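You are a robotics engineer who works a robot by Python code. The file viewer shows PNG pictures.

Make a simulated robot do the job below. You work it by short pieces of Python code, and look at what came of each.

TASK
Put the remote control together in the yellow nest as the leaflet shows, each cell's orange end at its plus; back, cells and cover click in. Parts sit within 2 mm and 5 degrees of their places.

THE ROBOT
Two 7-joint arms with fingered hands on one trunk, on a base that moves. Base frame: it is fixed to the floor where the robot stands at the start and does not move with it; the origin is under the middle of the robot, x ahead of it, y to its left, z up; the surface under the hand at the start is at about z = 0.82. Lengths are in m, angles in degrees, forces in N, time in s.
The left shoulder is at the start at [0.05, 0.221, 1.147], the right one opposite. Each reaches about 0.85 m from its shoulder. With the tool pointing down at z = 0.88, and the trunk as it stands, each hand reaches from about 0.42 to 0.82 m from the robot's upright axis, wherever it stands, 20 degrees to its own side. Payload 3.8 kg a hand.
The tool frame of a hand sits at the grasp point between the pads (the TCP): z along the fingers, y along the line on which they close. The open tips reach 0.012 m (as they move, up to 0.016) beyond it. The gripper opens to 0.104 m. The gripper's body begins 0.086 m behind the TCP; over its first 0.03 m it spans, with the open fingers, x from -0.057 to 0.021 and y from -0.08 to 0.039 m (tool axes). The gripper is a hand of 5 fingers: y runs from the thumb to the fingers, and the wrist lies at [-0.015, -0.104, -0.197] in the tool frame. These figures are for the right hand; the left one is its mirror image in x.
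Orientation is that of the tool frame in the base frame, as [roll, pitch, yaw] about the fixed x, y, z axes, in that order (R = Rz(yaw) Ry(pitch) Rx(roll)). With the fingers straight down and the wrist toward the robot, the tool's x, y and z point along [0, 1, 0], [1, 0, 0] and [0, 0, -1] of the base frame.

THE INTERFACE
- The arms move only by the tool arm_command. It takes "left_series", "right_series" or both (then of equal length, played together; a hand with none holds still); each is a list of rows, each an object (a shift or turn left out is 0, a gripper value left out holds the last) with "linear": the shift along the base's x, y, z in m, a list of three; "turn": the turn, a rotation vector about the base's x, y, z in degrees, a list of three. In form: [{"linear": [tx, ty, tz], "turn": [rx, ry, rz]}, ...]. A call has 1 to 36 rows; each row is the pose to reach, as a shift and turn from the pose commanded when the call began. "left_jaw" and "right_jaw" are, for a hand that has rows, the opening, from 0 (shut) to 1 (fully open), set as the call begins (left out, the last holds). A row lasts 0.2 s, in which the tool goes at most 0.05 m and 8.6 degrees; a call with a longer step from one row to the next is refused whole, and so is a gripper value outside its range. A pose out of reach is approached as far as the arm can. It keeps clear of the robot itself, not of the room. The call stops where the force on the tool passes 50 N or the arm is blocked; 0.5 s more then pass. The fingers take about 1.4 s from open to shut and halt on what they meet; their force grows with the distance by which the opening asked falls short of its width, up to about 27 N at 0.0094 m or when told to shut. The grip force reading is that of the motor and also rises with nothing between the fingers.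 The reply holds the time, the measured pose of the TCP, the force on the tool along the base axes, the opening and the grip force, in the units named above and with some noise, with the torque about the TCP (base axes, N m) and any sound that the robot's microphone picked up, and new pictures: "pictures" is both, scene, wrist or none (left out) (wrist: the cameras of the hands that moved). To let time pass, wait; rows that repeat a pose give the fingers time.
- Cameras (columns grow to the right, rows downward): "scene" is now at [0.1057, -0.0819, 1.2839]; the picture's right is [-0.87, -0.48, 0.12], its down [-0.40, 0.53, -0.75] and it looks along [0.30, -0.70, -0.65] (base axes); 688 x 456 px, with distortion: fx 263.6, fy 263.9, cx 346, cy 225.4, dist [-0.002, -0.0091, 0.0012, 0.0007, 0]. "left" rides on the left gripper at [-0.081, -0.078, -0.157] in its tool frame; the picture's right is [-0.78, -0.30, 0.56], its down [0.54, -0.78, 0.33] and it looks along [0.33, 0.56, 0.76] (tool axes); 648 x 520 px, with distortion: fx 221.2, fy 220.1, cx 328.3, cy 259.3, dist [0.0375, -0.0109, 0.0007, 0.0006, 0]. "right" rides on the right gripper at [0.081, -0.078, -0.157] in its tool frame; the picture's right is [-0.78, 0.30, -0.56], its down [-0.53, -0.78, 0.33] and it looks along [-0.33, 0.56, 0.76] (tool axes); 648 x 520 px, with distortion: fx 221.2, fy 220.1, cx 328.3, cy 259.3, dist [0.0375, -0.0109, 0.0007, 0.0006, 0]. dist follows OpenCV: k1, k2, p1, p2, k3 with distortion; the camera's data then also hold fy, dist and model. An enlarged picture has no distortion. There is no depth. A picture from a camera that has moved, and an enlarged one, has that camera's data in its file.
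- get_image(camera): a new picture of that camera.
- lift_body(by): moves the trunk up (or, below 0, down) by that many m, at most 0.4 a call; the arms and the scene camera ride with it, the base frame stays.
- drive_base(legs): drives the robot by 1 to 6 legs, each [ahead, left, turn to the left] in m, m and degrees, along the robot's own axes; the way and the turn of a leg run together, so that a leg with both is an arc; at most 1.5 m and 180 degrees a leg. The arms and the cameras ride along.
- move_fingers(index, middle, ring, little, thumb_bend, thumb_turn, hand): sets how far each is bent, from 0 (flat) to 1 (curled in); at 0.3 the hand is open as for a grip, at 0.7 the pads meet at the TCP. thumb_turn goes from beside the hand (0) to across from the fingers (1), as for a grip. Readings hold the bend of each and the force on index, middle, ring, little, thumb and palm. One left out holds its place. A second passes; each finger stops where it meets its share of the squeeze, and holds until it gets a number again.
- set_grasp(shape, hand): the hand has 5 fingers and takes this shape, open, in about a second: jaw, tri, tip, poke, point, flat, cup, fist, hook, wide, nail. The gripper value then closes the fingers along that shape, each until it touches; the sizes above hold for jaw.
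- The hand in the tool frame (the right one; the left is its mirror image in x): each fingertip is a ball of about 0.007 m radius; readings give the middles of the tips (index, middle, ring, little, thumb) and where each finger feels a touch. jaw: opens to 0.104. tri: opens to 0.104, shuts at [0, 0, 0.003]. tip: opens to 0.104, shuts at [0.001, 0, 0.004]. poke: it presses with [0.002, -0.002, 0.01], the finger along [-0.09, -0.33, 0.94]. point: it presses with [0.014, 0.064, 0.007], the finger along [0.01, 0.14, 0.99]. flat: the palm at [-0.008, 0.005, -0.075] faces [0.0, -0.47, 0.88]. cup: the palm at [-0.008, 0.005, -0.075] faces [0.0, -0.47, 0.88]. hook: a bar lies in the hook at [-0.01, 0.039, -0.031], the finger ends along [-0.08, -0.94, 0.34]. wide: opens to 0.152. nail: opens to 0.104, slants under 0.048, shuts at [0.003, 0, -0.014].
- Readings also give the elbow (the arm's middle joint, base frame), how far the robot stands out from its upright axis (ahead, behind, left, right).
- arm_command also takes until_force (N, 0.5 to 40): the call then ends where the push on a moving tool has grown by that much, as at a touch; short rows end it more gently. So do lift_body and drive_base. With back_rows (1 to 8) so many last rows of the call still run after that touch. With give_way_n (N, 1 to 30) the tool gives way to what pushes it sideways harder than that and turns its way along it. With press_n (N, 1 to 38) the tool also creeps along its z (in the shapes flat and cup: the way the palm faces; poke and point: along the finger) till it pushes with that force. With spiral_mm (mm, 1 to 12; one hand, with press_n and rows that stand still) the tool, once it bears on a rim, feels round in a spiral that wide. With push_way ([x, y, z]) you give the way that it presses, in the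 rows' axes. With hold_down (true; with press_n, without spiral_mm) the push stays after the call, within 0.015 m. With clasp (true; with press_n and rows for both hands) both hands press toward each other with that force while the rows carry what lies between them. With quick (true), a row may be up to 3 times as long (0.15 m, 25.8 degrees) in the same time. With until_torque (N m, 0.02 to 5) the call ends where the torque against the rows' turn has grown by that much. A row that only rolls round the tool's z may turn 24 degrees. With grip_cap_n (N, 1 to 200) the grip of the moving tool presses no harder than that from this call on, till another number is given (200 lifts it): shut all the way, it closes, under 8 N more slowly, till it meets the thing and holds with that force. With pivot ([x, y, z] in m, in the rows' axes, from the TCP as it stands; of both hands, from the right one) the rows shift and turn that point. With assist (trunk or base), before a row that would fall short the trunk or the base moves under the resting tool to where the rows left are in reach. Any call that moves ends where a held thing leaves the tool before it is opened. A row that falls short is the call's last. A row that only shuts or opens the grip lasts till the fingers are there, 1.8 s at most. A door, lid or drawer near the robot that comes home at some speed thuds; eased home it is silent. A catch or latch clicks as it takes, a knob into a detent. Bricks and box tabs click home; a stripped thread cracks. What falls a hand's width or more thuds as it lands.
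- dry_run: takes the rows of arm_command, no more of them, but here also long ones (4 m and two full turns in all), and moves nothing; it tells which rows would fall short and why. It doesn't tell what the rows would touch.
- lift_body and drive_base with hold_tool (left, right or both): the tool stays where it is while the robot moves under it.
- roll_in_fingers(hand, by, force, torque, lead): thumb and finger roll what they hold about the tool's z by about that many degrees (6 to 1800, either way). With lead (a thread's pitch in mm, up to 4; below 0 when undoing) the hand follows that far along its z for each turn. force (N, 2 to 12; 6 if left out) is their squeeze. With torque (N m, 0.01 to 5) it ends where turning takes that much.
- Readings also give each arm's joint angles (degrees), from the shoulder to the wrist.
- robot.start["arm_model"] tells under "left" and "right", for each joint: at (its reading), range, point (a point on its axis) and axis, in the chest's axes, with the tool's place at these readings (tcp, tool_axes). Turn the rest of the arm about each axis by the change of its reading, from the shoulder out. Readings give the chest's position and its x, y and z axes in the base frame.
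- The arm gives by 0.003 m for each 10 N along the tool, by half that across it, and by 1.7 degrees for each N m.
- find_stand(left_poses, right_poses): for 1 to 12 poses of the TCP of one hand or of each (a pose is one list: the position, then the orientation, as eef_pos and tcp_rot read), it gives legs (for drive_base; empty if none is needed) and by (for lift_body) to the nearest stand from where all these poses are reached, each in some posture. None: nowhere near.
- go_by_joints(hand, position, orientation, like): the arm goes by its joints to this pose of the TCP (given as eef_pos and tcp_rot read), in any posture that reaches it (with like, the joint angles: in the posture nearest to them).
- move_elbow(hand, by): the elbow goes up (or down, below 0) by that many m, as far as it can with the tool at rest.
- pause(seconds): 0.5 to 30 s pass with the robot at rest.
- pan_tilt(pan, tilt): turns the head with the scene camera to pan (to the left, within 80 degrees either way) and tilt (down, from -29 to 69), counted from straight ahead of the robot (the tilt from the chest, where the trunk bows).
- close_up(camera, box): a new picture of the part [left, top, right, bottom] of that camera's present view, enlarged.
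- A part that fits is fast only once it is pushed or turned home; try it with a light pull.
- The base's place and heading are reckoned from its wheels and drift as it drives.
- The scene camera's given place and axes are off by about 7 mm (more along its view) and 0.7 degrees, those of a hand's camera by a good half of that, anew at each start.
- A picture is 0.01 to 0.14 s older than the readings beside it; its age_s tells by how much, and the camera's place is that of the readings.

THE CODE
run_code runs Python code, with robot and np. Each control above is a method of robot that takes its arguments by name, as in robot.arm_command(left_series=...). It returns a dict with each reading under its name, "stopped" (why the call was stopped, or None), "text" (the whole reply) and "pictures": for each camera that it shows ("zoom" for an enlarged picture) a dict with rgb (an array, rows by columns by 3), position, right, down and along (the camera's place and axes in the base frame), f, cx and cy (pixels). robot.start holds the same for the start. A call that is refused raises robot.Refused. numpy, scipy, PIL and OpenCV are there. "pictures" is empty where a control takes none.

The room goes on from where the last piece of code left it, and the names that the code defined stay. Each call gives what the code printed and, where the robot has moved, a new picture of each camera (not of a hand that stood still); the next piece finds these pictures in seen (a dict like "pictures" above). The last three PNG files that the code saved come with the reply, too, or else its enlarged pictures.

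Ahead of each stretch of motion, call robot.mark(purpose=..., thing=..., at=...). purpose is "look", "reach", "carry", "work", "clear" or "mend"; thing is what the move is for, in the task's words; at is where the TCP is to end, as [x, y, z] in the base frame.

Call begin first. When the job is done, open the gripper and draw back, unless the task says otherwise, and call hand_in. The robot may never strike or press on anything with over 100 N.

Request:
begin()

```text
The code runs in /workdir/runs/start0.
time: 0.0
left_eef_pos: [0.6002, -0.0272, 1.1406]
left_tcp_rot: [-180.0, 0.0, 90.1]
left_wrist_force: [-0.4, -0.2, 0.0]
left_ft_torque: [0.0, -0.04, 0.02]
left_gripper_width: 0.1037
left_grasp_force: 0.1
left_shape: jaw
left_bend: [0.3, 0.3, 0.3, 0.3, 0.3, 0.97]
left_finger forces: [0.0, 0.0, 0.1, 0.0, 0.1, 0.0]
left_fingertips: [[-0.0061, 0.0571, 0.0026], [0.0106, 0.0587, 0.0041], [0.0276, 0.0606, -0.0002], [0.043, 0.0572, -0.0187], [0.0005, -0.0585, 0.002]]
left_joint angles: [94.2, 1.8, -48.1, 71.8, 36.6, -105.1, 46.2]
left_elbow: [0.346, 0.2086, 1.1464]
right_eef_pos: [0.4113, -0.432, 1.0986]
right_tcp_rot: [179.9, -0.1, 90.0]
right_wrist_force: [0.0, 0.2, 0.0]
right_ft_torque: [0.02, -0.03, 0.0]
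right_gripper_width: 0.1037
right_grasp_force: 0.1
right_shape: jaw
right_bend: [0.3, 0.3, 0.3, 0.3, 0.3, 0.97]
right_finger forces: [0.0, 0.1, 0.1, 0.0, 0.0, 0.1]
right_fingertips: [[0.0058, 0.0581, 0.0032], [-0.0116, 0.0592, 0.0036], [-0.0286, 0.0589, -0.0001], [-0.0431, 0.0571, -0.0186], [-0.0003, -0.0581, 0.002]]
right_joint angles: [27.2, 60.1, 29.1, 117.6, 67.6, -109.7, 11.5]
right_elbow: [0.1214, -0.4776, 1.0276]
trunk travel left (down, up): [-0.225, 0.231]
robot x, y, heading: [0.0028, 0.0032, -0.1]
stands out: [0.676, 0.391, 0.349, 0.551]
chest position: [0.0102, -0.0007, 1.1526]
chest axes: [[0.99, 0.0, -0.1411], [0.0, 1.0, 0.0001], [0.1411, -0.0001, 0.99]]
head pan, tilt: [-61.1, 37.1]
at 0 s; pictures: scene, right, left
```

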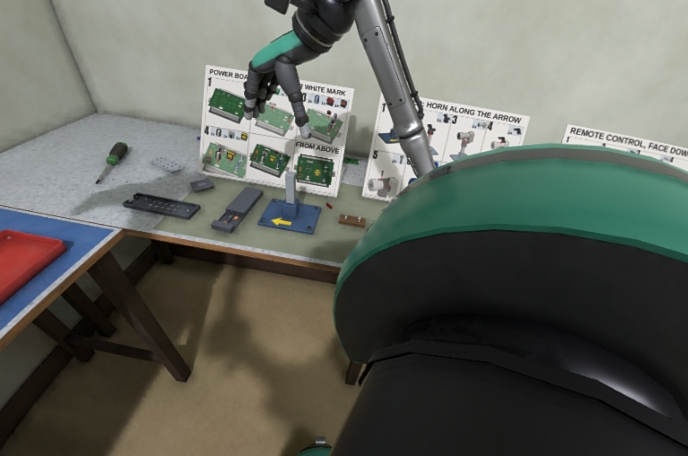

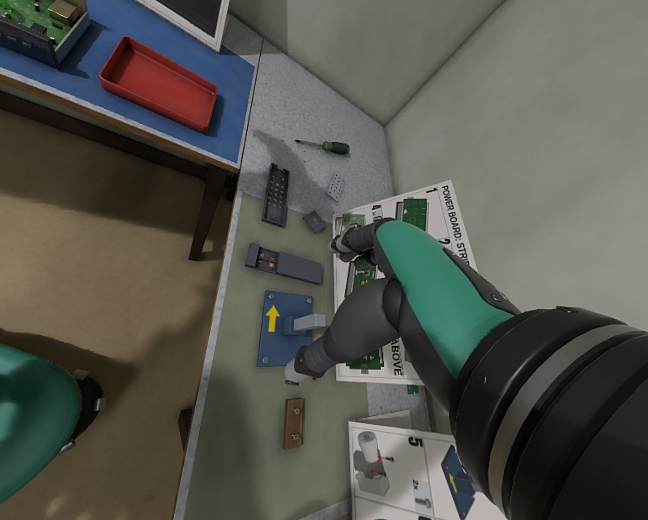

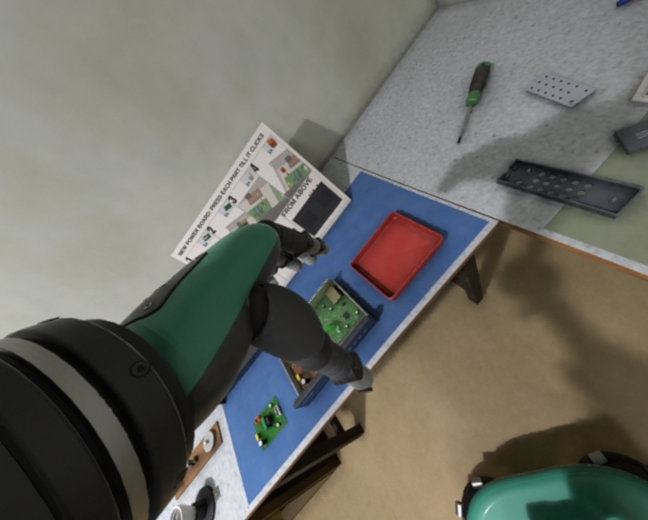

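```python
from PIL import Image
import cv2
print(robot.start.keys())
for k,v in robot.start['pictures'].items():
    print(k,{a:b for a,b in v.items() if a!='rgb'})
r=robot.close_up(camera='scene',box=[100,130,380,260])
print(r['pictures']['zoom']['rgb'].shape,{a:b for a,b in r['pictures']['zoom'].items() if a!='rgb'})
r=robot.close_up(camera='scene',box=[500,90,688,200])
r=robot.close_up(camera='right',box=[220,130,400,310])
```

```text
dict_keys(['stopped', 'text', 'time', 'left_eef_pos', 'left_tcp_rot', 'left_wrist_force', 'left_ft_torque', 'left_gripper_width', 'left_grasp_force', 'left_shape', 'left_bend', 'left_finger forces', 'left_fingertips', 'left_joint angles', 'left_elbow', 'right_eef_pos', 'right_tcp_rot', 'right_wrist_force', 'right_ft_torque', 'right_gripper_width', 'right_grasp_force', 'right_shape', 'right_bend', 'right_finger forces', 'right_fingertips', 'right_joint angles', 'right_elbow', 'trunk travel left (down, up)', 'robot x, y, heading', 'stands out', 'chest position', 'chest axes', 'head pan, tilt', 'pictures', 'arm_model'])
scene {'position': array([ 0.1057, -0.0819,  1.2839]), 'right': array([-0.867 , -0.4827,  0.1235]), 'down': array([-0.4008,  0.5284, -0.7484]), 'along': array([ 0.296 , -0.6984, -0.6516]), 'f': 263.6, 'cx': 346.0, 'cy': 225.4, 'fy': 263.9, 'dist': array([-0.002 , -0.0091,  0.0012,  0.0007,  0.    ]), 'model': 'radial', 'age_s': 0.04}
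right {'position': array([ 0.3344, -0.3497,  1.2563]), 'right': array([ 0.2968, -0.7757,  0.5569]), 'down': array([-0.7763, -0.5357, -0.3323]), 'along': array([ 0.5561, -0.3337, -0.7612]), 'f': 221.2, 'cx': 328.3, 'cy': 259.3, 'fy': 220.1, 'dist': array([ 0.0375, -0.0109,  0.0007,  0.0006,  0.    ]), 'model': 'radial', 'age_s': 0.044}
left {'position': array([ 0.5216, -0.1083,  1.2985]), 'right': array([-0.2955, -0.7768, -0.556 ]), 'down': array([-0.7775,  0.5338, -0.3325]), 'along': array([ 0.5551,  0.3341, -0.7617]), 'f': 221.2, 'cx': 328.3, 'cy': 259.3, 'fy': 220.1, 'dist': array([ 0.0375, -0.0109,  0.0007,  0.0006,  0.    ]), 'model': 'radial', 'age_s': 0.017}
(452, 688, 3) {'position': array([ 0.1057, -0.0819,  1.2839]), 'right': array([-0.867 , -0.4827,  0.1235]), 'down': array([-0.4008,  0.5284, -0.7484]), 'along': array([ 0.296 , -0.6984, -0.6516]), 'f': 639.3, 'cx': 605.5, 'cy': 301.7, 'age_s': 0.04}
at 0 s; pictures: 002_zoom.png, 003_zoom.png, 004_zoom.png
```

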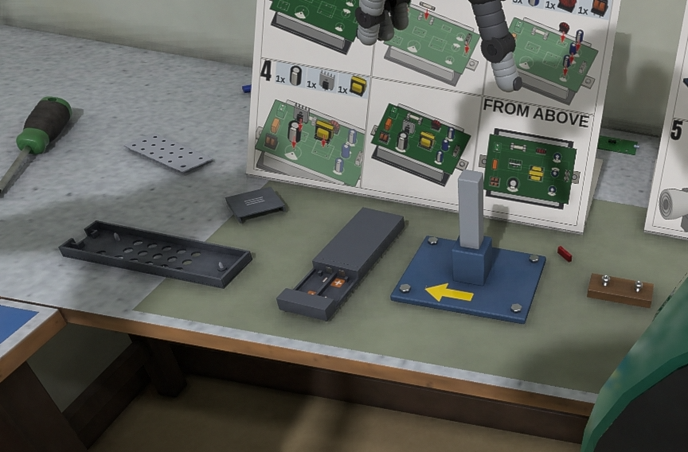

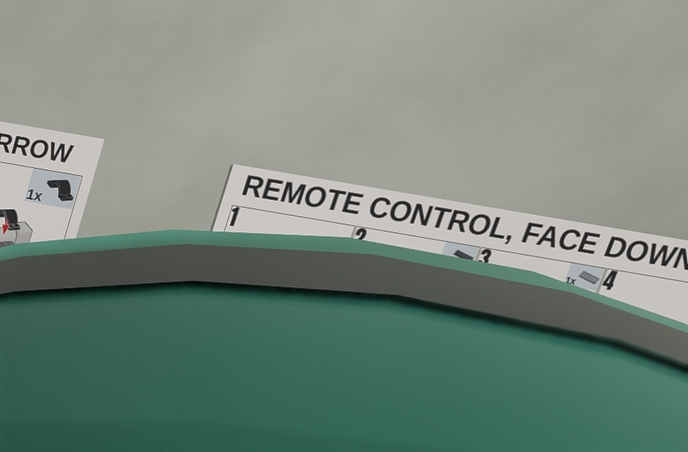

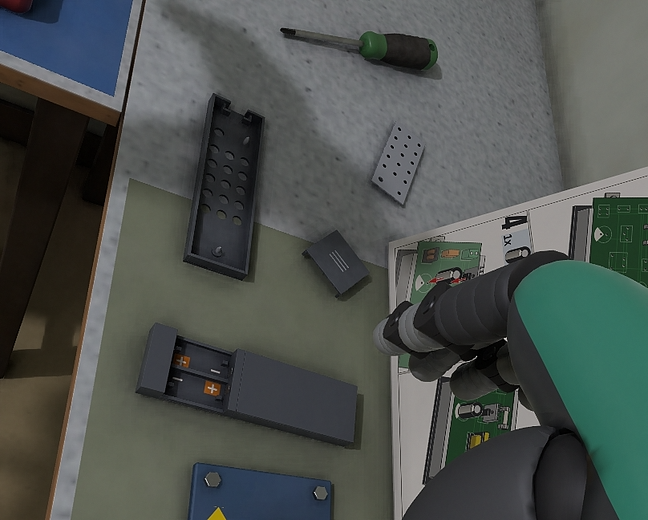

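```python
def ray(p,u,v):
    if 'dist' in p and p.get('dist') is not None:
        K=np.array([[p['f'],0,p['cx']],[0,p.get('fy',p['f']),p['cy']],[0,0,1]])
        xy=cv2.undistortPoints(np.array([[[u,v]]],float),K,np.array(p['dist'],float))[0,0]
    else:
        xy=[(u-p['cx'])/p['f'],(v-p['cy'])/p.get('fy',p['f'])]
    d=np.array(p['right'])*xy[0]+np.array(p['down'])*xy[1]+np.array(p['along'])
    return np.array(p['position']),d/np.linalg.norm(d)
def onz(p,u,v,z):
    o,d=ray(p,u,v); return o+d*(z-o[2])/d[2]
def proj(p,X):
    X=np.atleast_2d(np.array(X,float))-np.array(p['position'])
    R=np.array([p['right'],p['down'],p['along']])
    K=np.array([[p['f'],0,p['cx']],[0,p.get('fy',p['f']),p['cy']],[0,0,1]])
    d=np.array(p['dist'],float) if p.get('dist') is not None else np.zeros(5)
    return cv2.projectPoints((R@X.T).T,np.zeros(3),np.zeros(3),K,d)[0][:,0]
def tri(obs):
    A=np.zeros((3,3));b=np.zeros(3);rs=[]
    for p,u,v in obs:
        o,d=ray(p,u,v);M=np.eye(3)-np.outer(d,d);A+=M;b+=M@o;rs.append((o,M))
    X=np.linalg.solve(A,b)
    return X,[round(float(np.linalg.norm(M@(X-o)))*1000,1) for o,M in rs]
np.set_printoptions(precision=4,suppress=True,linewidth=150)
S=robot.start['pictures']
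print('screwdriver tip',tri([(S['scene'],96,183),(S['right'],296,141),(S['left'],458,143)]))
print('corner',tri([(S['scene'],124,230),(S['right'],238,169),(S['left'],498,221)]))
for n,(u,v) in dict(front=(162,205),back=(237,209),cover=(203,185),pad=(168,164),blue=(290,216),edge1=(150,233),edge2=(338,264),leaf1=(198,172),leaf2=(337,197),leaf3=(360,198),blueedge=(0,330)).items():
    print(n,onz(S['scene'],u,v,0.82))
for n,(u,v) in dict(e1=(238,200),e2=(175,519),w=(293,422)).items():
    print(n,onz(S['right'],u,v,0.82))
print(robot.start['arm_model'])
```

```text
screwdriver tip (array([ 0.9248, -0.3063,  0.8357]), [5.0, 3.7, 1.4])
corner (array([ 0.7166, -0.25  ,  0.8255]), [1.4, 1.5, 2.2])
front [ 0.7442 -0.3557  0.82  ]
back [ 0.5866 -0.4577  0.82  ]
cover [ 0.7432 -0.4792  0.82  ]
pad [ 0.9164 -0.4916  0.82  ]
blue [ 0.4581 -0.5198  0.82  ]
edge1 [ 0.6713 -0.2775  0.82  ]
edge2 [ 0.2657 -0.4498  0.82  ]
leaf1 [ 0.8119 -0.5172  0.82  ]
leaf2 [ 0.4031 -0.6777  0.82  ]
leaf3 [ 0.3441 -0.7188  0.82  ]
blueedge [ 0.6487 -0.007   0.82  ]
e1 [ 0.6471 -0.2894  0.82  ]
e2 [ 0.182  -0.4718  0.82  ]
w [ 0.3129 -0.5901  0.82  ]
{'left': {'at': [94.17, 1.82, -48.09, 71.8, 36.62, -105.12, 46.22], 'range': [[-66.0, 170.0], [-23.0, 147.0], [-147.0, 147.0], [2.0, 144.0], [-164.0, 164.0], [-115.0, 115.0], [-172.0, 172.0]], 'point': [[0.0397, 0.1522, 0.0002], [0.0397, 0.2212, 0.0002], [0.127, 0.224, 0.0066], [0.33, 0.2085, 0.0412], [0.3884, 0.1432, 0.1061], [0.4525, -0.0122, 0.2527], [0.4915, -0.0122, 0.2139]], 'axis': [[0.0, -1.0, 0.0001], [-0.0729, 0.0001, 0.9973], [-0.9968, -0.0317, -0.0729], [0.0754, -0.6677, -0.7406], [-0.2874, 0.6966, -0.6573], [-0.509, -0.6924, -0.5113], [-0.7084, -0.0005, 0.7059]], 'slides': [False, False, False, False, False, False, False], 'tcp': [0.5837, -0.0271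, 0.0722], 'tool_axes': [[-0.0009, 1.0, -0.0002], [0.99, 0.0009, 0.1409], [0.1409, -0.0001, -0.99]]}, 'right': {'at': [27.16, 60.12, 29.1, 117.61, 67.6, -109.67, 11.46], 'range': [[-66.0, 170.0], [-23.0, 147.0], [-147.0, 147.0], [2.0, 144.0], [-164.0, 164.0], [-115.0, 115.0], [-172.0, 172.0]], 'point': [[0.0397, -0.1519, 0.0002], [0.0397, -0.221, 0.0003], [0.0596, -0.2969, -0.0386], [0.1234, -0.4813, -0.1062], [0.1807, -0.4877, -0.0137], [0.2728, -0.446, 0.1851], [0.3117, -0.446, 0.1463]], 'axis': [[0.0, -1.0, 0.0001], [-0.8896, 0.0, -0.4567], [0.2275, -0.8671, -0.4431], [-0.7786, -0.4352, 0.452], [0.4128, 0.1872, 0.8914], [0.1403, -0.98, 0.1409], [0.7085, 0.0, -0.7057]], 'slides': [False, False, False, False, False, False, False], 'tcp': [0.404, -0.431, 0.0046], 'tool_axes': [[0.0, 1.0, -0.0001], [0.99, 0.0, 0.1411], [0.1411, -0.0001, -0.99]]}}
at 0 s; pictures: none, as the robot has not moved
```

```python
robot.mark(purpose='look',thing='leaflet and yellow nest',at=list(robot.start['right_eef_pos']))
r=robot.pan_tilt(pan=-80,tilt=15)
print(r['text'])
print({a:b for a,b in r['pictures']['scene'].items() if a!='rgb'})
```

```text
time: 1.3
left_eef_pos: [0.6002, -0.0272, 1.1406]
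left_tcp_rot: [-180.0, 0.0, 90.1]
left_wrist_force: [0.3, 0.3, 0.8]
left_ft_torque: [0.03, -0.02, -0.02]
left_gripper_width: 0.1037
left_grasp_force: 0.0
left_shape: jaw
left_bend: [0.3, 0.3, 0.3, 0.3, 0.3, 0.97]
left_finger forces: [0.1, 0.0, 0.1, 0.0, 0.1, 0.0]
left_fingertips: [[-0.0061, 0.0571, 0.0026], [0.0106, 0.0587, 0.0041], [0.0276, 0.0606, -0.0002], [0.043, 0.0572, -0.0187], [0.0005, -0.0585, 0.002]]
left_joint angles: [94.2, 1.8, -48.1, 71.8, 36.6, -105.1, 46.2]
left_elbow: [0.346, 0.2086, 1.1464]
right_eef_pos: [0.4113, -0.432, 1.0986]
right_tcp_rot: [179.9, -0.1, 90.0]
right_wrist_force: [-0.5, -0.4, 0.1]
right_ft_torque: [0.03, 0.03, 0.03]
right_gripper_width: 0.1037
right_grasp_force: 0.0
right_shape: jaw
right_bend: [0.3, 0.3, 0.3, 0.3, 0.3, 0.97]
right_finger forces: [0.1, 0.0, 0.1, 0.1, 0.0, 0.1]
right_fingertips: [[0.0058, 0.0581, 0.0032], [-0.0116, 0.0592, 0.0036], [-0.0286, 0.0589, -0.0001], [-0.0431, 0.0571, -0.0186], [-0.0003, -0.0581, 0.002]]
right_joint angles: [27.2, 60.1, 29.1, 117.6, 67.6, -109.7, 11.5]
right_elbow: [0.1214, -0.4776, 1.0276]
trunk travel left (down, up): [-0.225, 0.231]
robot x, y, heading: [0.0028, 0.0032, -0.1]
stands out: [0.676, 0.391, 0.349, 0.551]
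chest position: [0.0102, -0.0008, 1.1526]
chest axes: [[0.99, 0.0, -0.141], [0.0, 1.0, 0.0001], [0.141, -0.0001, 0.99]]
head pan, tilt: [-80.0, 15.1]
{'position': array([ 0.0838, -0.0999,  1.3253]), 'right': array([-0.9751, -0.173 ,  0.1389]), 'down': array([-0.1808,  0.2566, -0.9495]), 'along': array([ 0.1286, -0.9509, -0.2814]), 'f': 263.6, 'cx': 346.0, 'cy': 225.4, 'fy': 263.9, 'dist': array([-0.002 , -0.0091,  0.0012,  0.0007,  0.    ]), 'model': 'radial', 'age_s': 0.036}
at 1 s; pictures: scene
```

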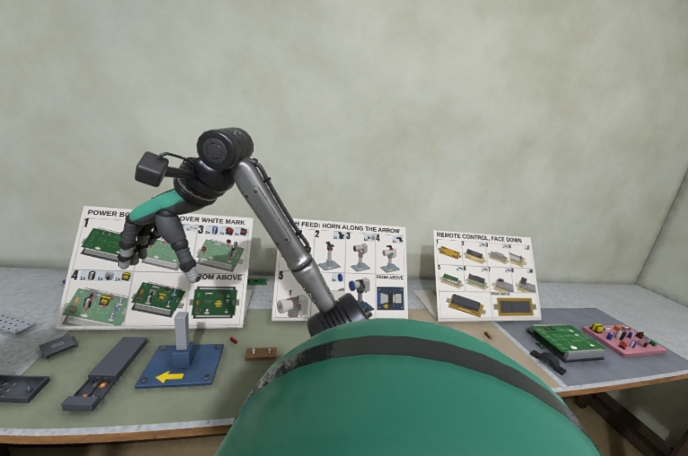

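```python
S1=seen['scene']
r=robot.close_up(camera='scene',box=[420,225,560,325])
r=robot.close_up(camera='scene',box=[430,235,490,295])
r=robot.close_up(camera='scene',box=[480,240,545,300])
for n,(u,v) in dict(l1=(438,321),l2=(541,319),cell=(488,335),e1=(30,441),e2=(220,425),e3=(570,395),e4=(687,381)).items():
    print(n,onz(S1,u,v,0.82))
```

```text
l1 [-0.1589 -0.9048  0.82  ]
l2 [-0.5622 -1.0684  0.82  ]
cell [-0.3132 -0.8885  0.82  ]
e1 [ 0.5636 -0.3019  0.82  ]
e2 [ 0.3014 -0.4174  0.82  ]
e3 [-0.4528 -0.7057  0.82  ]
e4 [-0.888  -0.8663  0.82  ]
at 1 s; pictures: 007_zoom.png, 008_zoom.png, 009_zoom.png
```

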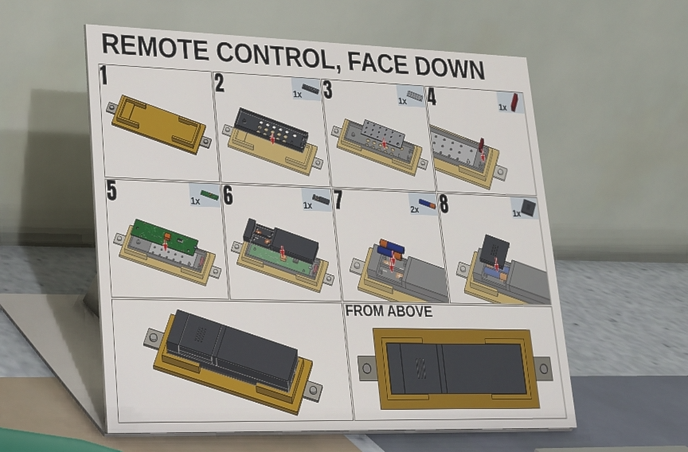

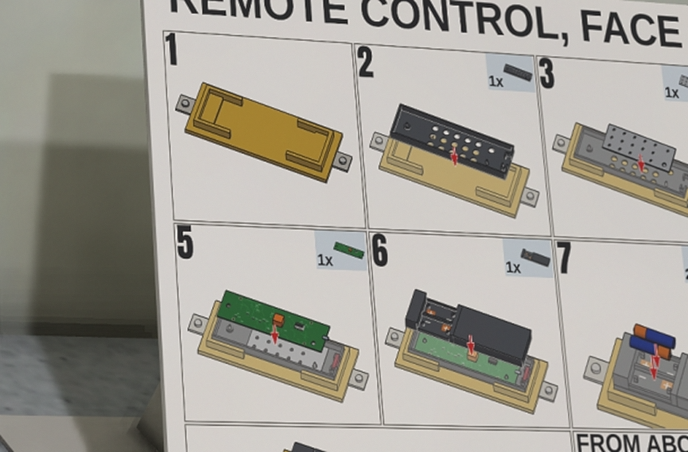

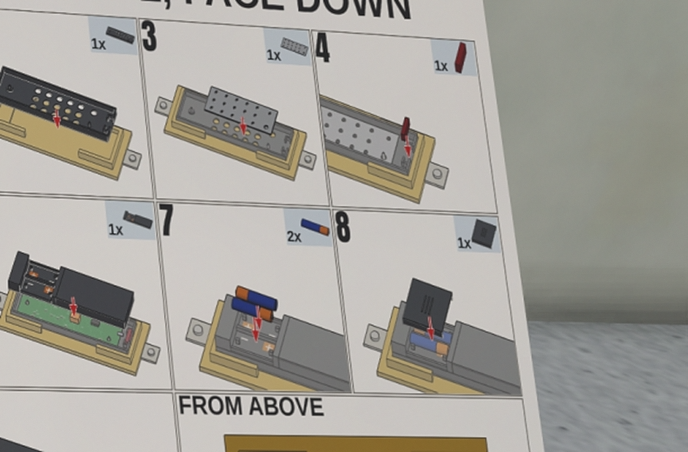

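```python
r=robot.close_up(camera='scene',box=[200,260,320,370])
r=robot.close_up(camera='scene',box=[440,300,688,420])
r=robot.close_up(camera='left',box=[480,0,648,160])
```

```text
at 1 s; pictures: 010_zoom.png, 011_zoom.png, 012_zoom.png
```

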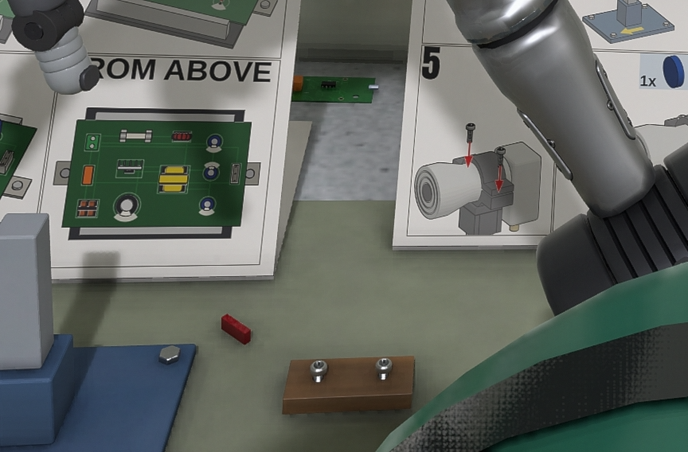

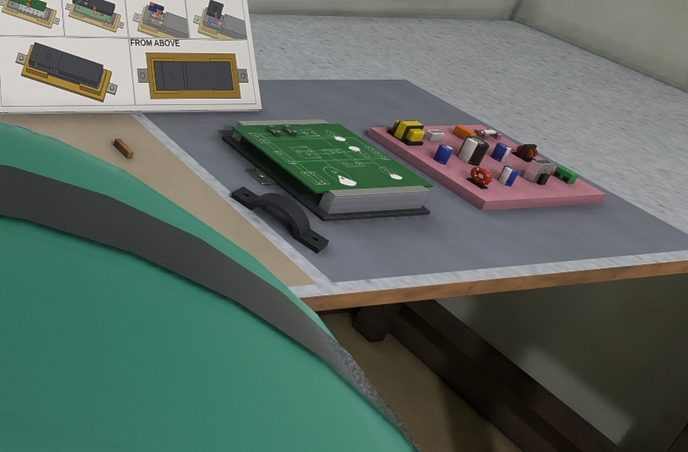

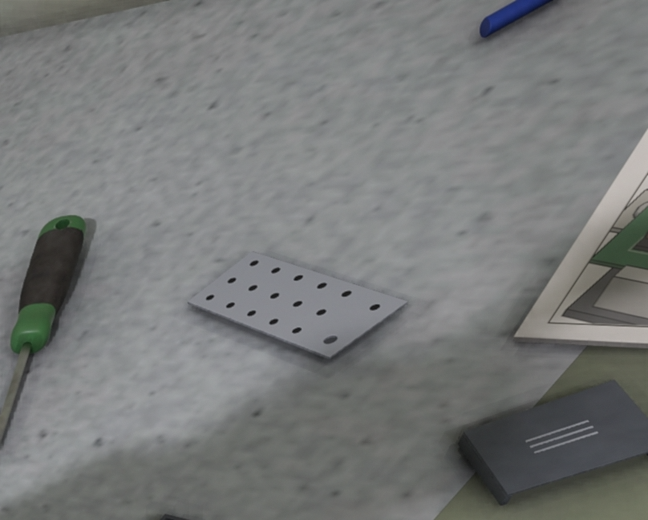

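```python
robot.mark(purpose='look',thing='remote parts and free floor',at=list(robot.start['right_eef_pos']))
r=robot.pan_tilt(pan=-10,tilt=22); S2=r['pictures']['scene']
Image.fromarray(S2['rgb']).save('s2.png')
r=robot.close_up(camera='scene',box=[380,150,688,354]); Z2=r['pictures']['zoom']
Image.fromarray(Z2['rgb']).save('z2.png')
```

```text
at 3 s; pictures: scene, s2.png, z2.png
```

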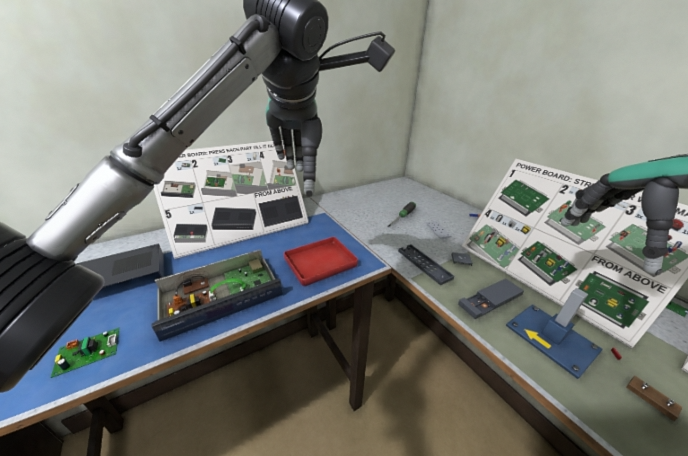

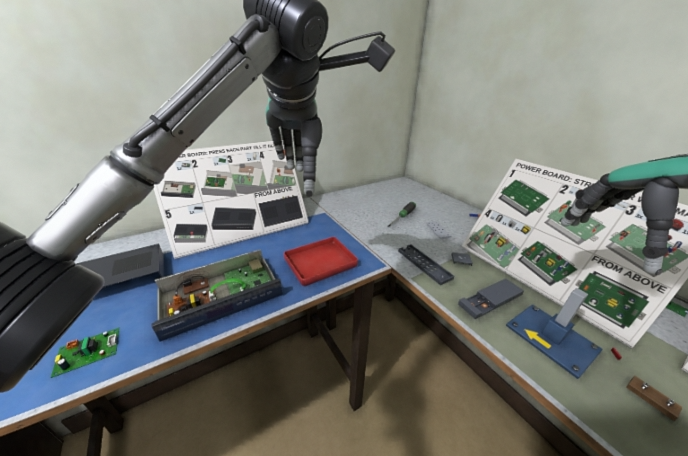

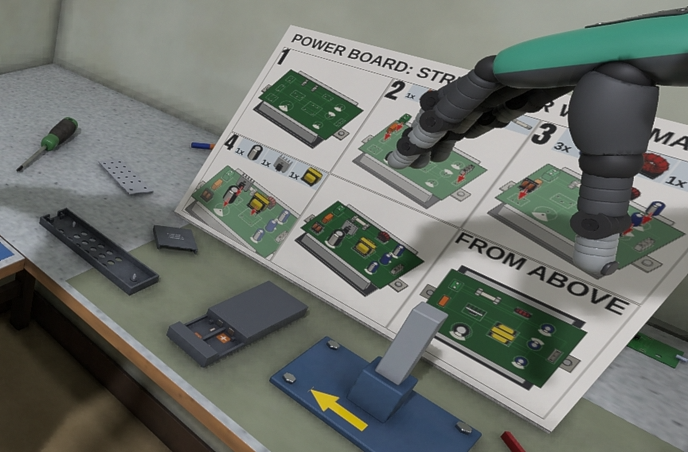

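```python
robot.mark(purpose='look',thing='yellow nest and remote parts',at=[0.19,-0.57,1.14])
r=robot.drive_base(legs=[[0,0,-68.7]])
print(r['text'])
S3=r['pictures']['scene']
r=robot.pan_tilt(pan=-25,tilt=25); S4=r['pictures']['scene']
Image.fromarray(S3['rgb']).save('s3.png')
```

```text
time: 6.5
left_eef_pos: [0.2007, -0.5674, 1.1397]
left_tcp_rot: [180.0, 0.0, 22.1]
left_wrist_force: [-0.5, -0.1, -0.3]
left_ft_torque: [0.02, 0.0, -0.04]
left_gripper_width: 0.1037
left_grasp_force: 0.0
left_shape: jaw
left_bend: [0.3, 0.3, 0.3, 0.3, 0.3, 0.97]
left_finger forces: [0.1, 0.1, 0.0, 0.0, 0.1, 0.0]
left_fingertips: [[-0.0061, 0.0571, 0.0026], [0.0106, 0.0587, 0.0041], [0.0276, 0.0606, -0.0002], [0.043, 0.0572, -0.0187], [0.0005, -0.0585, 0.002]]
left_joint angles: [94.2, 1.8, -48.1, 71.8, 36.6, -105.1, 46.2]
left_elbow: [0.3202, -0.2395, 1.1472]
right_eef_pos: [-0.2443, -0.544, 1.0996]
right_tcp_rot: [-179.9, 0.0, 22.1]
right_wrist_force: [0.0, -0.2, -0.3]
right_ft_torque: [0.03, -0.01, 0.0]
right_gripper_width: 0.1037
right_grasp_force: 0.0
right_shape: jaw
right_bend: [0.3, 0.3, 0.3, 0.3, 0.3, 0.97]
right_finger forces: [0.0, 0.1, 0.0, 0.0, 0.0, 0.0]
right_fingertips: [[0.0058, 0.0581, 0.0032], [-0.0116, 0.0592, 0.0036], [-0.0286, 0.0589, -0.0001], [-0.0431, 0.0571, -0.0186], [-0.0003, -0.0581, 0.002]]
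right_joint angles: [27.1, 60.1, 29.1, 117.6, 67.6, -109.6, 11.4]
right_elbow: [-0.4028, -0.2931, 1.03]
trunk travel left (down, up): [-0.225, 0.231]
robot x, y, heading: [0.0017, -0.0023, -67.8]
stands out: [0.676, 0.373, 0.357, 0.551]
chest position: [0.0039, -0.0093, 1.1513]
chest axes: [[0.3719, -0.9175, -0.1412], [0.9267, 0.3757, -0.0001], [0.0532, -0.1308, 0.99]]
head pan, tilt: [-10.0, 22.1]
at 8 s; pictures: scene, right, left, s3.png
```

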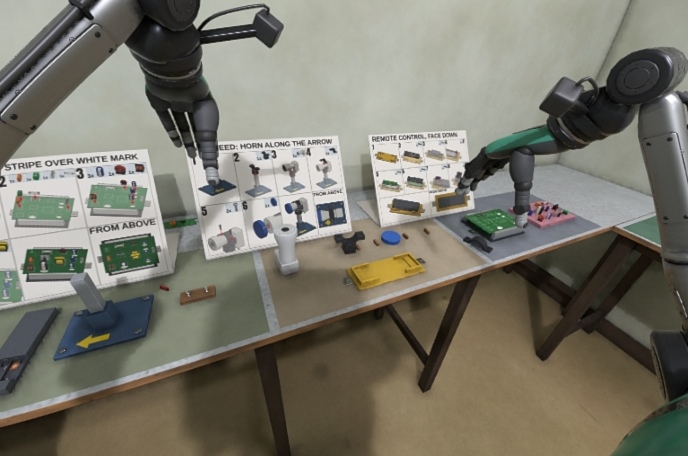

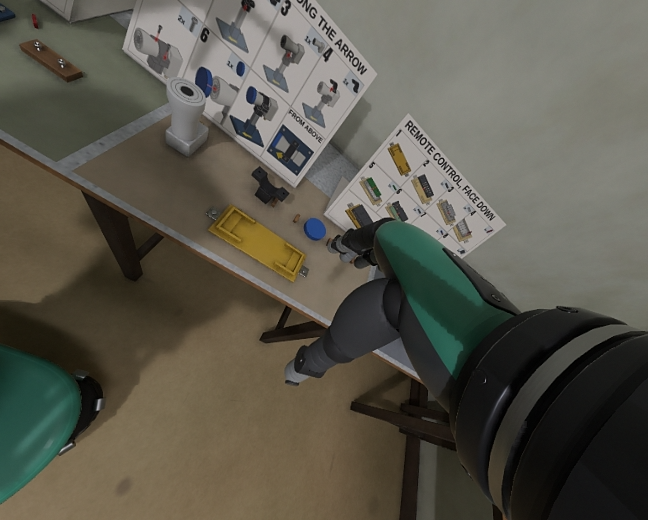

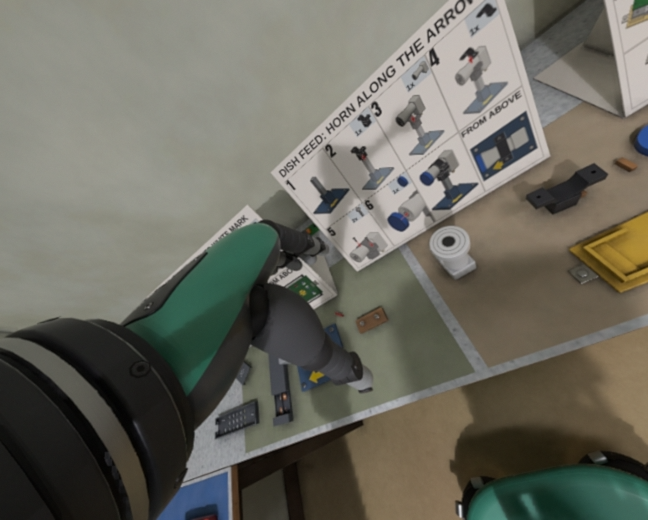

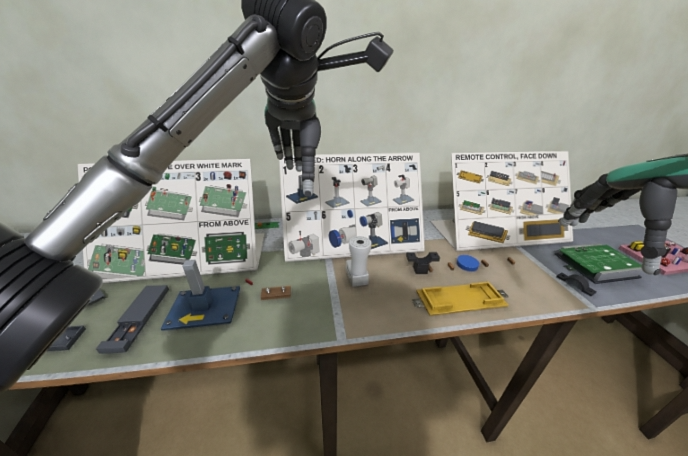

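```python
A=dict(seen)
def zoom(cam,box,name=None):
    r=robot.close_up(camera=cam,box=[int(round(b)) for b in box]); p=r['pictures']['zoom']
    if name: Image.fromarray(p['rgb']).save(name+'.png')
    return p
Zn1=zoom('scene',[325,215,445,305],'a')
Zn2=zoom('right',[200,170,340,290],'b')
Zl=zoom('right',[320,105,520,265],'c')
```

```text
at 8 s; pictures: a.png, b.png, c.png
```

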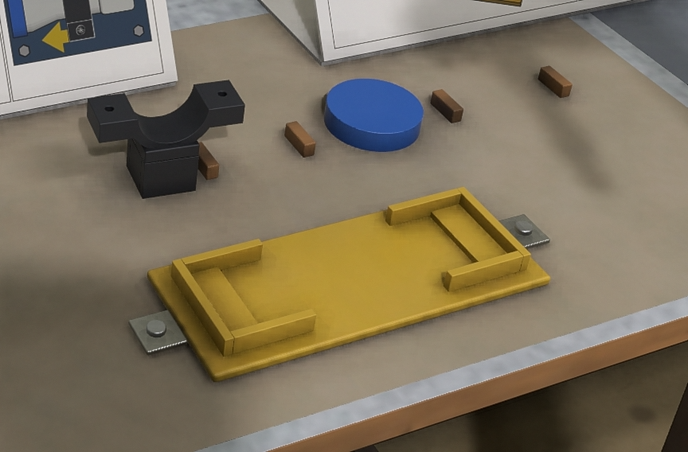

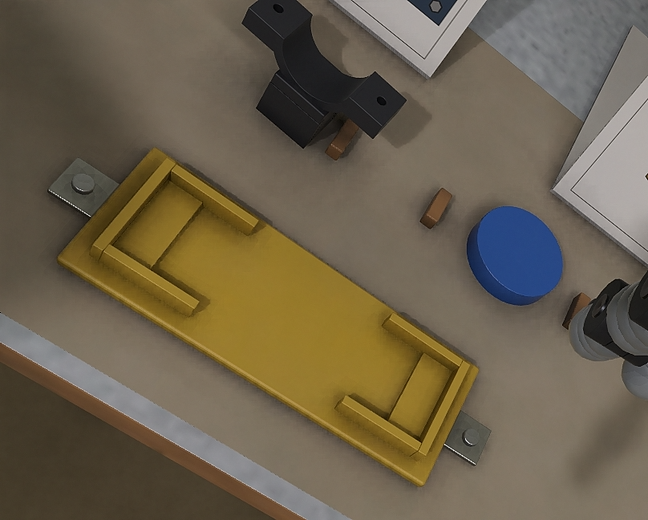

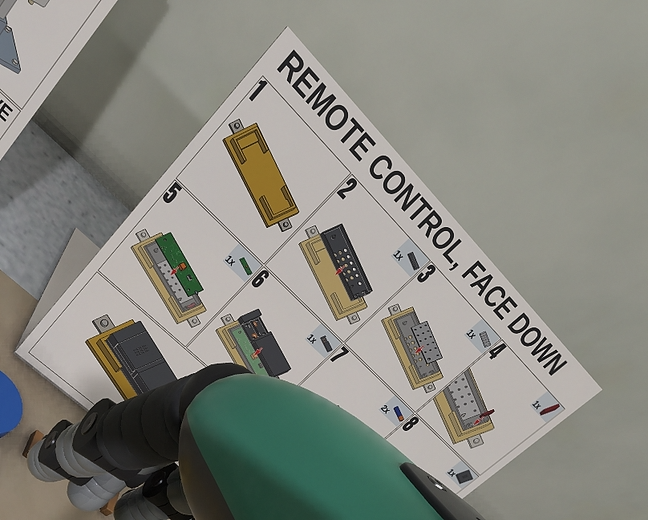

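```python
Z=zoom('scene',[370,138,424,174],'a')
Z=zoom('scene',[418,135,472,171],'b')
Z=zoom('scene',[372,165,426,201],'c')
```

```text
at 8 s; pictures: a.png, b.png, c.png
```

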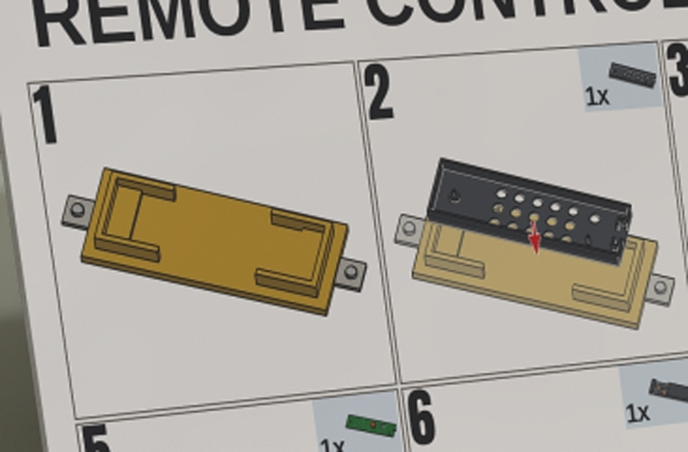

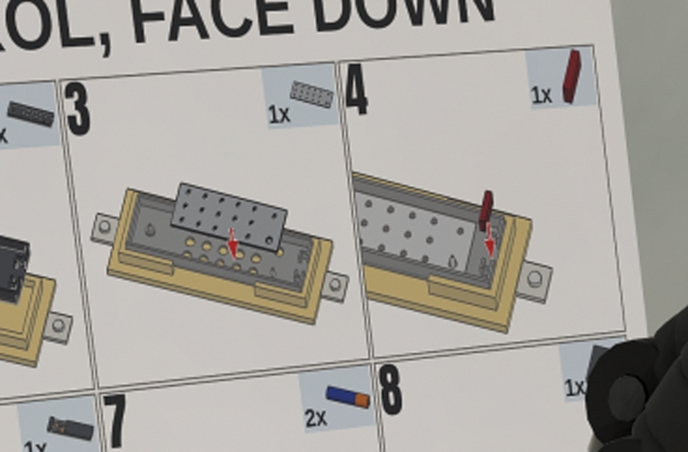

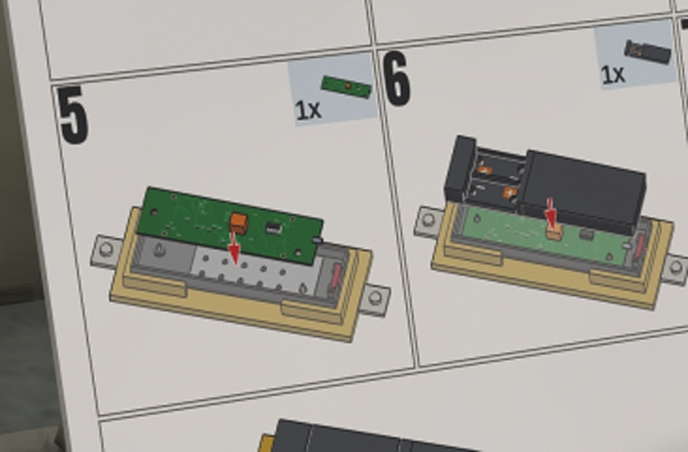

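```python
Z=zoom('right',[405,168,475,238],'a')
Z=zoom('right',[432,195,492,255],'b')
Z=zoom('right',[352,160,422,230],'c')
```

```text
at 8 s; pictures: a.png, b.png, c.png
```

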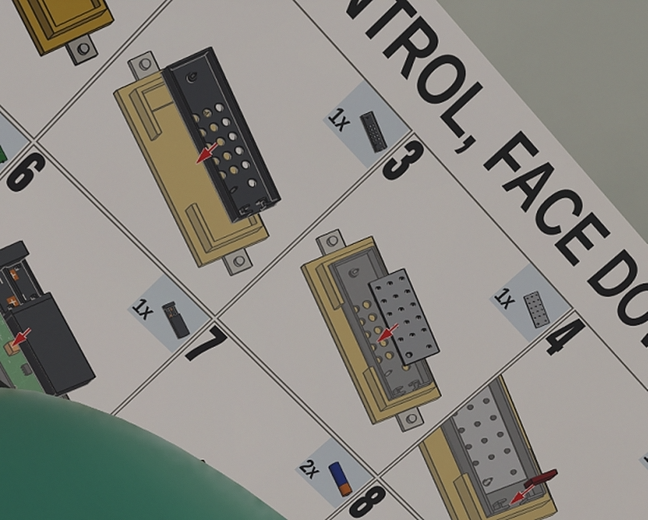

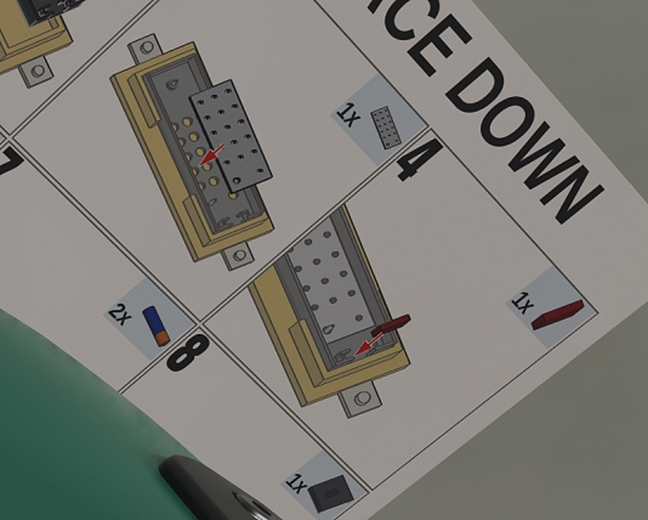

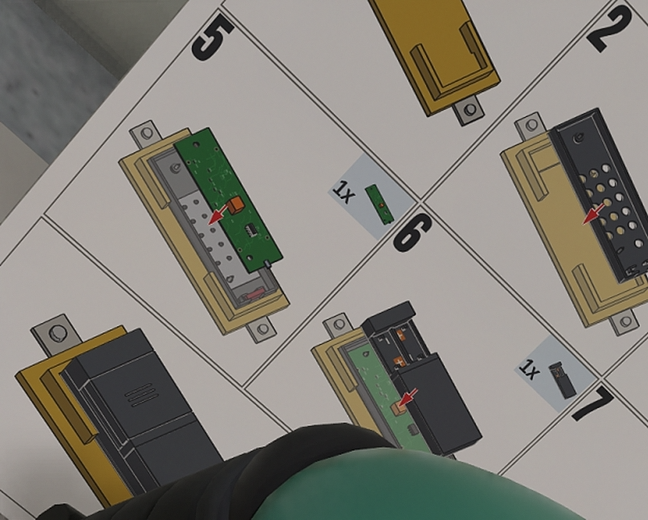

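```python
Z=zoom('left',[205,290,405,450],'a')
Z=zoom('left',[500,0,648,150],'b')
Z=zoom('scene',[440,170,688,300],'c')
```

```text
at 8 s; pictures: a.png, b.png, c.png
```

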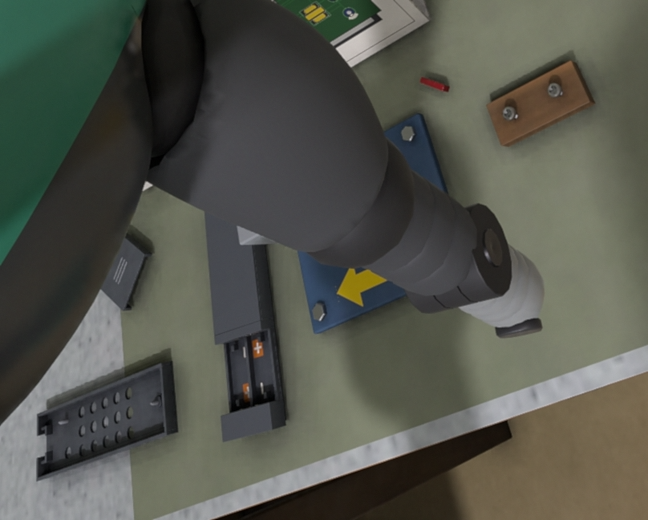

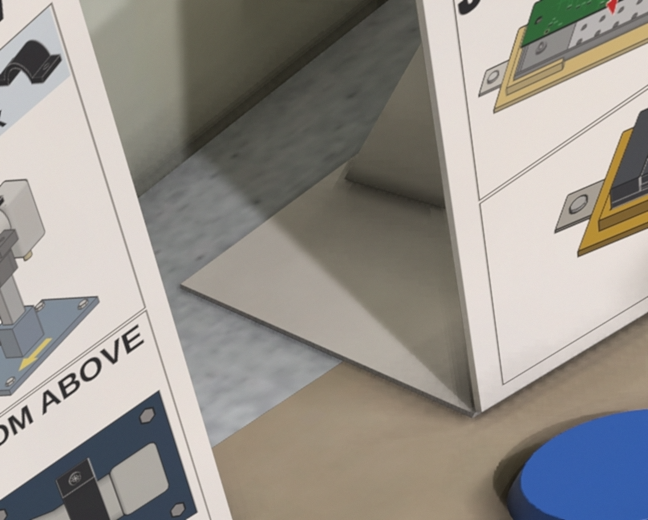

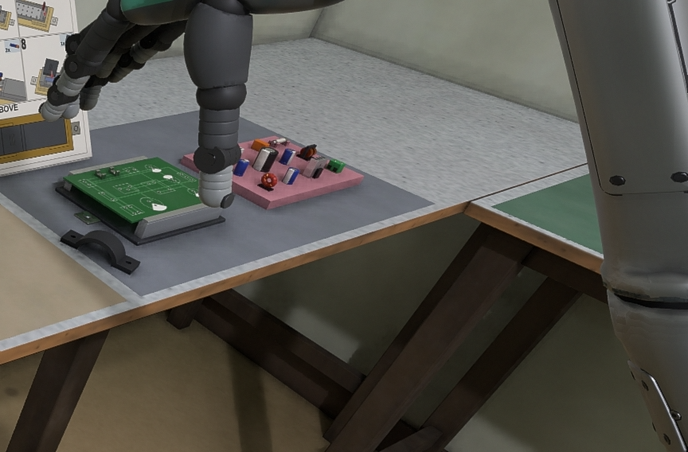

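```python
th=np.radians(21.3)
U=np.array([np.cos(th),np.sin(th),0]);N=np.array([np.sin(th),-np.cos(th),0]);Zv=np.array([0,0,1.])
def B(X): X=np.array(X,float); return np.array([X@U,X@N,X[...,2]]).T
def W(u,n,z): return u*U+n*N+z*Zv
for n,a,b in [('boltL',(157,326),(82,183)),('boltR',(524,227),(469,438)),('plLF',(149,272),(155,149)),('plLN',(216,376),(58,259)),('plRN',(550,277),(422,484)),('wLF',(173,261),(166,159)),('wLN',(227,340),(91,248)),('wRN',(530,253),(425,453)),('wRF',(465,187),(469,362))]:
    X,e=tri([(Zn1,*a),(Zn2,*b)]);print(n,B(X),e)
for p,pts in [(S3,[(18,383),(330,347),(590,312)]),(A['scene'],[(0,420),(270,336),(612,228)]),(A['right'],[(0,137),(200,250),(410,370)]),(A['left'],[(240,462),(490,375),(647,328)]),(S2,[(391,269),(600,452)])]:
    print([B(onz(p,*q,0.82)) for q in pts])
print('blue edge',[B(onz(S2,*q,0.82)) for q in [(391,269),(200,352),(0,430)]])
print('leaflet1 top', B(tri([(S2,515,160),(S1,83,206),(S['scene'],206,66),(S3,79,163)])[0]),B(tri([(S1,253,217),(S['scene'],353,87),(S3,250,159),(A['scene'],146,150)])[0]))
print('leaflet1 bot', B(tri([(S2,465,246),(S1,55,329),(S['scene'],198,172)])[0]),B(tri([(S1,243,328),(S['scene'],337,197),(S3,255,271),(A['scene'],171,274)])[0]))
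print('leaflet2 top', B(tri([(S3,283,155),(A['scene'],189,141)])[0]),B(tri([(S3,419,152),(A['scene'],338,135),(S1,406,224)])[0]))
print('leaflet3 top', B(tri([(S3,451,151),(A['scene'],368,135),(S1,433,230),(A['right'],408,113)])[0]),B(tri([(S3,569,149),(A['scene'],465,130),(S1,531,238),(A['right'],505,225)])[0]))
print('cell',B(onz(Z2,192,144,0.825)),B(onz(Z2,212,147,0.825)),B(onz(S['left'],617,5,0.825)))
print('pcb',B(onz(S1,266,281,0.825)),B(onz(A['scene'],195,221,0.825)),B(onz(A['scene'],166,224,0.825)))
print('window',B(onz(S1,233,340,0.824)),B(onz(A['scene'],165,288,0.824)),B(onz(S3,249,282,0.824)))
print('wall',B(onz(S2,404,176,0.82)),B(onz(S1,0,267,0.82)),B(onz(S1,630,284,0.82)))
print('horn', B(tri([(A['scene'],286,228),(A['right'],185,90),(A['left'],450,241)])[0]))
print('post', B(tri([(A['scene'],79,275),(S1,181,314),(S['right'],321,321)])[0]))
print('screwdriver',B(onz(S2,388,227,0.825)),B(onz(S2,413,204,0.83)))
```

```text
boltL [-0.2655  0.5851  0.8321] [1.0, 1.0]
boltR [-0.4808  0.5767  0.8424] [2.5, 2.5]
plLF [-0.2786  0.624   0.8308] [0.8, 0.8]
plLN [-0.2788  0.5466  0.8305] [1.7, 1.7]
plRN [-0.4697  0.5407  0.8404] [3.3, 3.3]
wLF [-0.287   0.6141  0.8439] [0.7, 0.7]
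wLN [-0.2875  0.5536  0.8439] [0.9, 0.9]
wRN [-0.4608  0.5499  0.8522] [3.2, 3.2]
wRF [-0.4599  0.6068  0.8541] [3.1, 3.1]
[array([0.5123, 0.4998, 0.82  ]), array([-0.0485,  0.5012,  0.82  ]), array([-0.6781,  0.5036,  0.82  ])]
[array([0.3513, 0.5007, 0.82  ]), array([-0.0592,  0.5048,  0.82  ]), array([-1.3341,  0.496 ,  0.82  ])]
[array([-0.0028,  0.5079,  0.82  ]), array([-0.2886,  0.5103,  0.82  ]), array([-0.8759,  0.5152,  0.82  ])]
[array([0.5312, 0.4984, 0.82  ]), array([-0.0827,  0.5032,  0.82  ]), array([-0.2736,  0.4992,  0.82  ])]
[array([0.5764, 0.5008, 0.82  ]), array([0.0803, 0.5001, 0.82  ])]
blue edge [array([0.5764, 0.5008, 0.82  ]), array([0.5646, 0.0067, 0.82  ]), array([ 0.5678, -0.2901,  0.82  ])]
leaflet1 top [0.5351 0.8826 1.0975] [0.1344 0.9245 1.0891]
leaflet1 bot [0.4596 0.6334 0.9219] [0.1241 0.7232 0.8539]
leaflet2 top [0.0306 0.8312 1.1234] [-0.4129  1.0279  1.0728]
leaflet3 top [-0.4642  0.9129  1.0955] [-0.8081  0.8455  1.1145]
cell [0.681  0.9919 0.825 ] [0.655  1.0148 0.825 ] [0.6746 0.9684 0.825 ]
pcb [0.093  1.0095 0.825 ] [0.0884 1.0102 0.825 ] [0.1708 1.0187 0.825 ]
window [0.1476 0.711  0.824 ] [0.1428 0.7157 0.824 ] [0.1405 0.715  0.824 ]
wall [1.1589 1.0751 0.82  ] [0.9228 1.0518 0.82  ] [-1.8831  1.0887  0.82  ]
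horn [-0.1422  0.6764  0.9526]
post [0.2323 0.636  0.9573]
screwdriver [0.7604 0.6387 0.825 ] [0.8535 0.8483 0.83  ]
at 8 s; pictures: none, as the robot has not moved
```

```python
import time, os
print(os.cpu_count())
LIB=[]   # pictures: dict(cam, stand, pose id, p)
POSE=[0]
def add(p,cam,stand,pid):
    LIB.append(dict(cam=cam,stand=stand,pid=pid,p=p)); return p
add(S['scene'],'scene',0,'s0');add(S['left'],'left',0,'l0');add(S['right'],'right',0,'r0');add(S1,'scene',0,'s1');add(S2,'scene',0,'s2');add(Z2,'scene',0,'s2');add(S3,'scene',1,'s3')
STAND=1
SIZE=dict(scene=(688,456),left=(648,520),right=(648,520))
def tiles(cam,pid,n=2,box=None):
    w,h=SIZE[cam]; out=[]
    x0,y0,x1,y1=box or (0,0,w,h)
    for j in range(n):
        for i in range(n):
            p=zoom(cam,[x0+(x1-x0)*i/n,y0+(y1-y0)*j/n,x0+(x1-x0)*(i+1)/n,y0+(y1-y0)*(j+1)/n]); add(p,cam,STAND,pid); out.append(p)
    return out
t=time.time()
T=tiles('scene','s4',3,(0,100,688,420)); print(time.time()-t)
T2=tiles('left','l1',3); T3=tiles('right','r1',3); print(time.time()-t)
def mosaic(T,n,name,s=0.5):
    im=np.vstack([np.hstack([T[j*n+i]['rgb'] for i in range(n)]) for j in range(n)])
    Image.fromarray(cv2.resize(im,None,fx=s,fy=s,interpolation=cv2.INTER_AREA)).save(name+'.png')
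mosaic(T,3,'a');mosaic(T2,3,'b');mosaic(T3,3,'c')
for z in (0.05,0.2,0.3):
    print(z,B(onz(A['right'],80,405,z)),B(onz(A['right'],103,403,z)),B(onz(A['left'],560,468,z)),B(onz(A['left'],462,490,z)),B(onz(A['left'],600,455,z)))
```

```text
2
5.954502820968628
17.040549993515015
0.05 [-0.2197  0.1369  0.05  ] [-0.2726  0.1583  0.05  ] [-0.0774  0.1731  0.05  ] [0.2636 0.1612 0.05  ] [-0.2006  0.1849  0.05  ]
0.2 [-0.2354  0.1621  0.2   ] [-0.2817  0.1808  0.2   ] [-0.0804  0.2152  0.2   ] [0.2196 0.2047 0.2   ] [-0.1888  0.2256  0.2   ]
0.3 [-0.2459  0.1788  0.3   ] [-0.2878  0.1958  0.3   ] [-0.0824  0.2433  0.3   ] [0.1903 0.2338 0.3   ] [-0.1809  0.2527  0.3   ]
at 8 s; pictures: a.png, b.png, c.png
```

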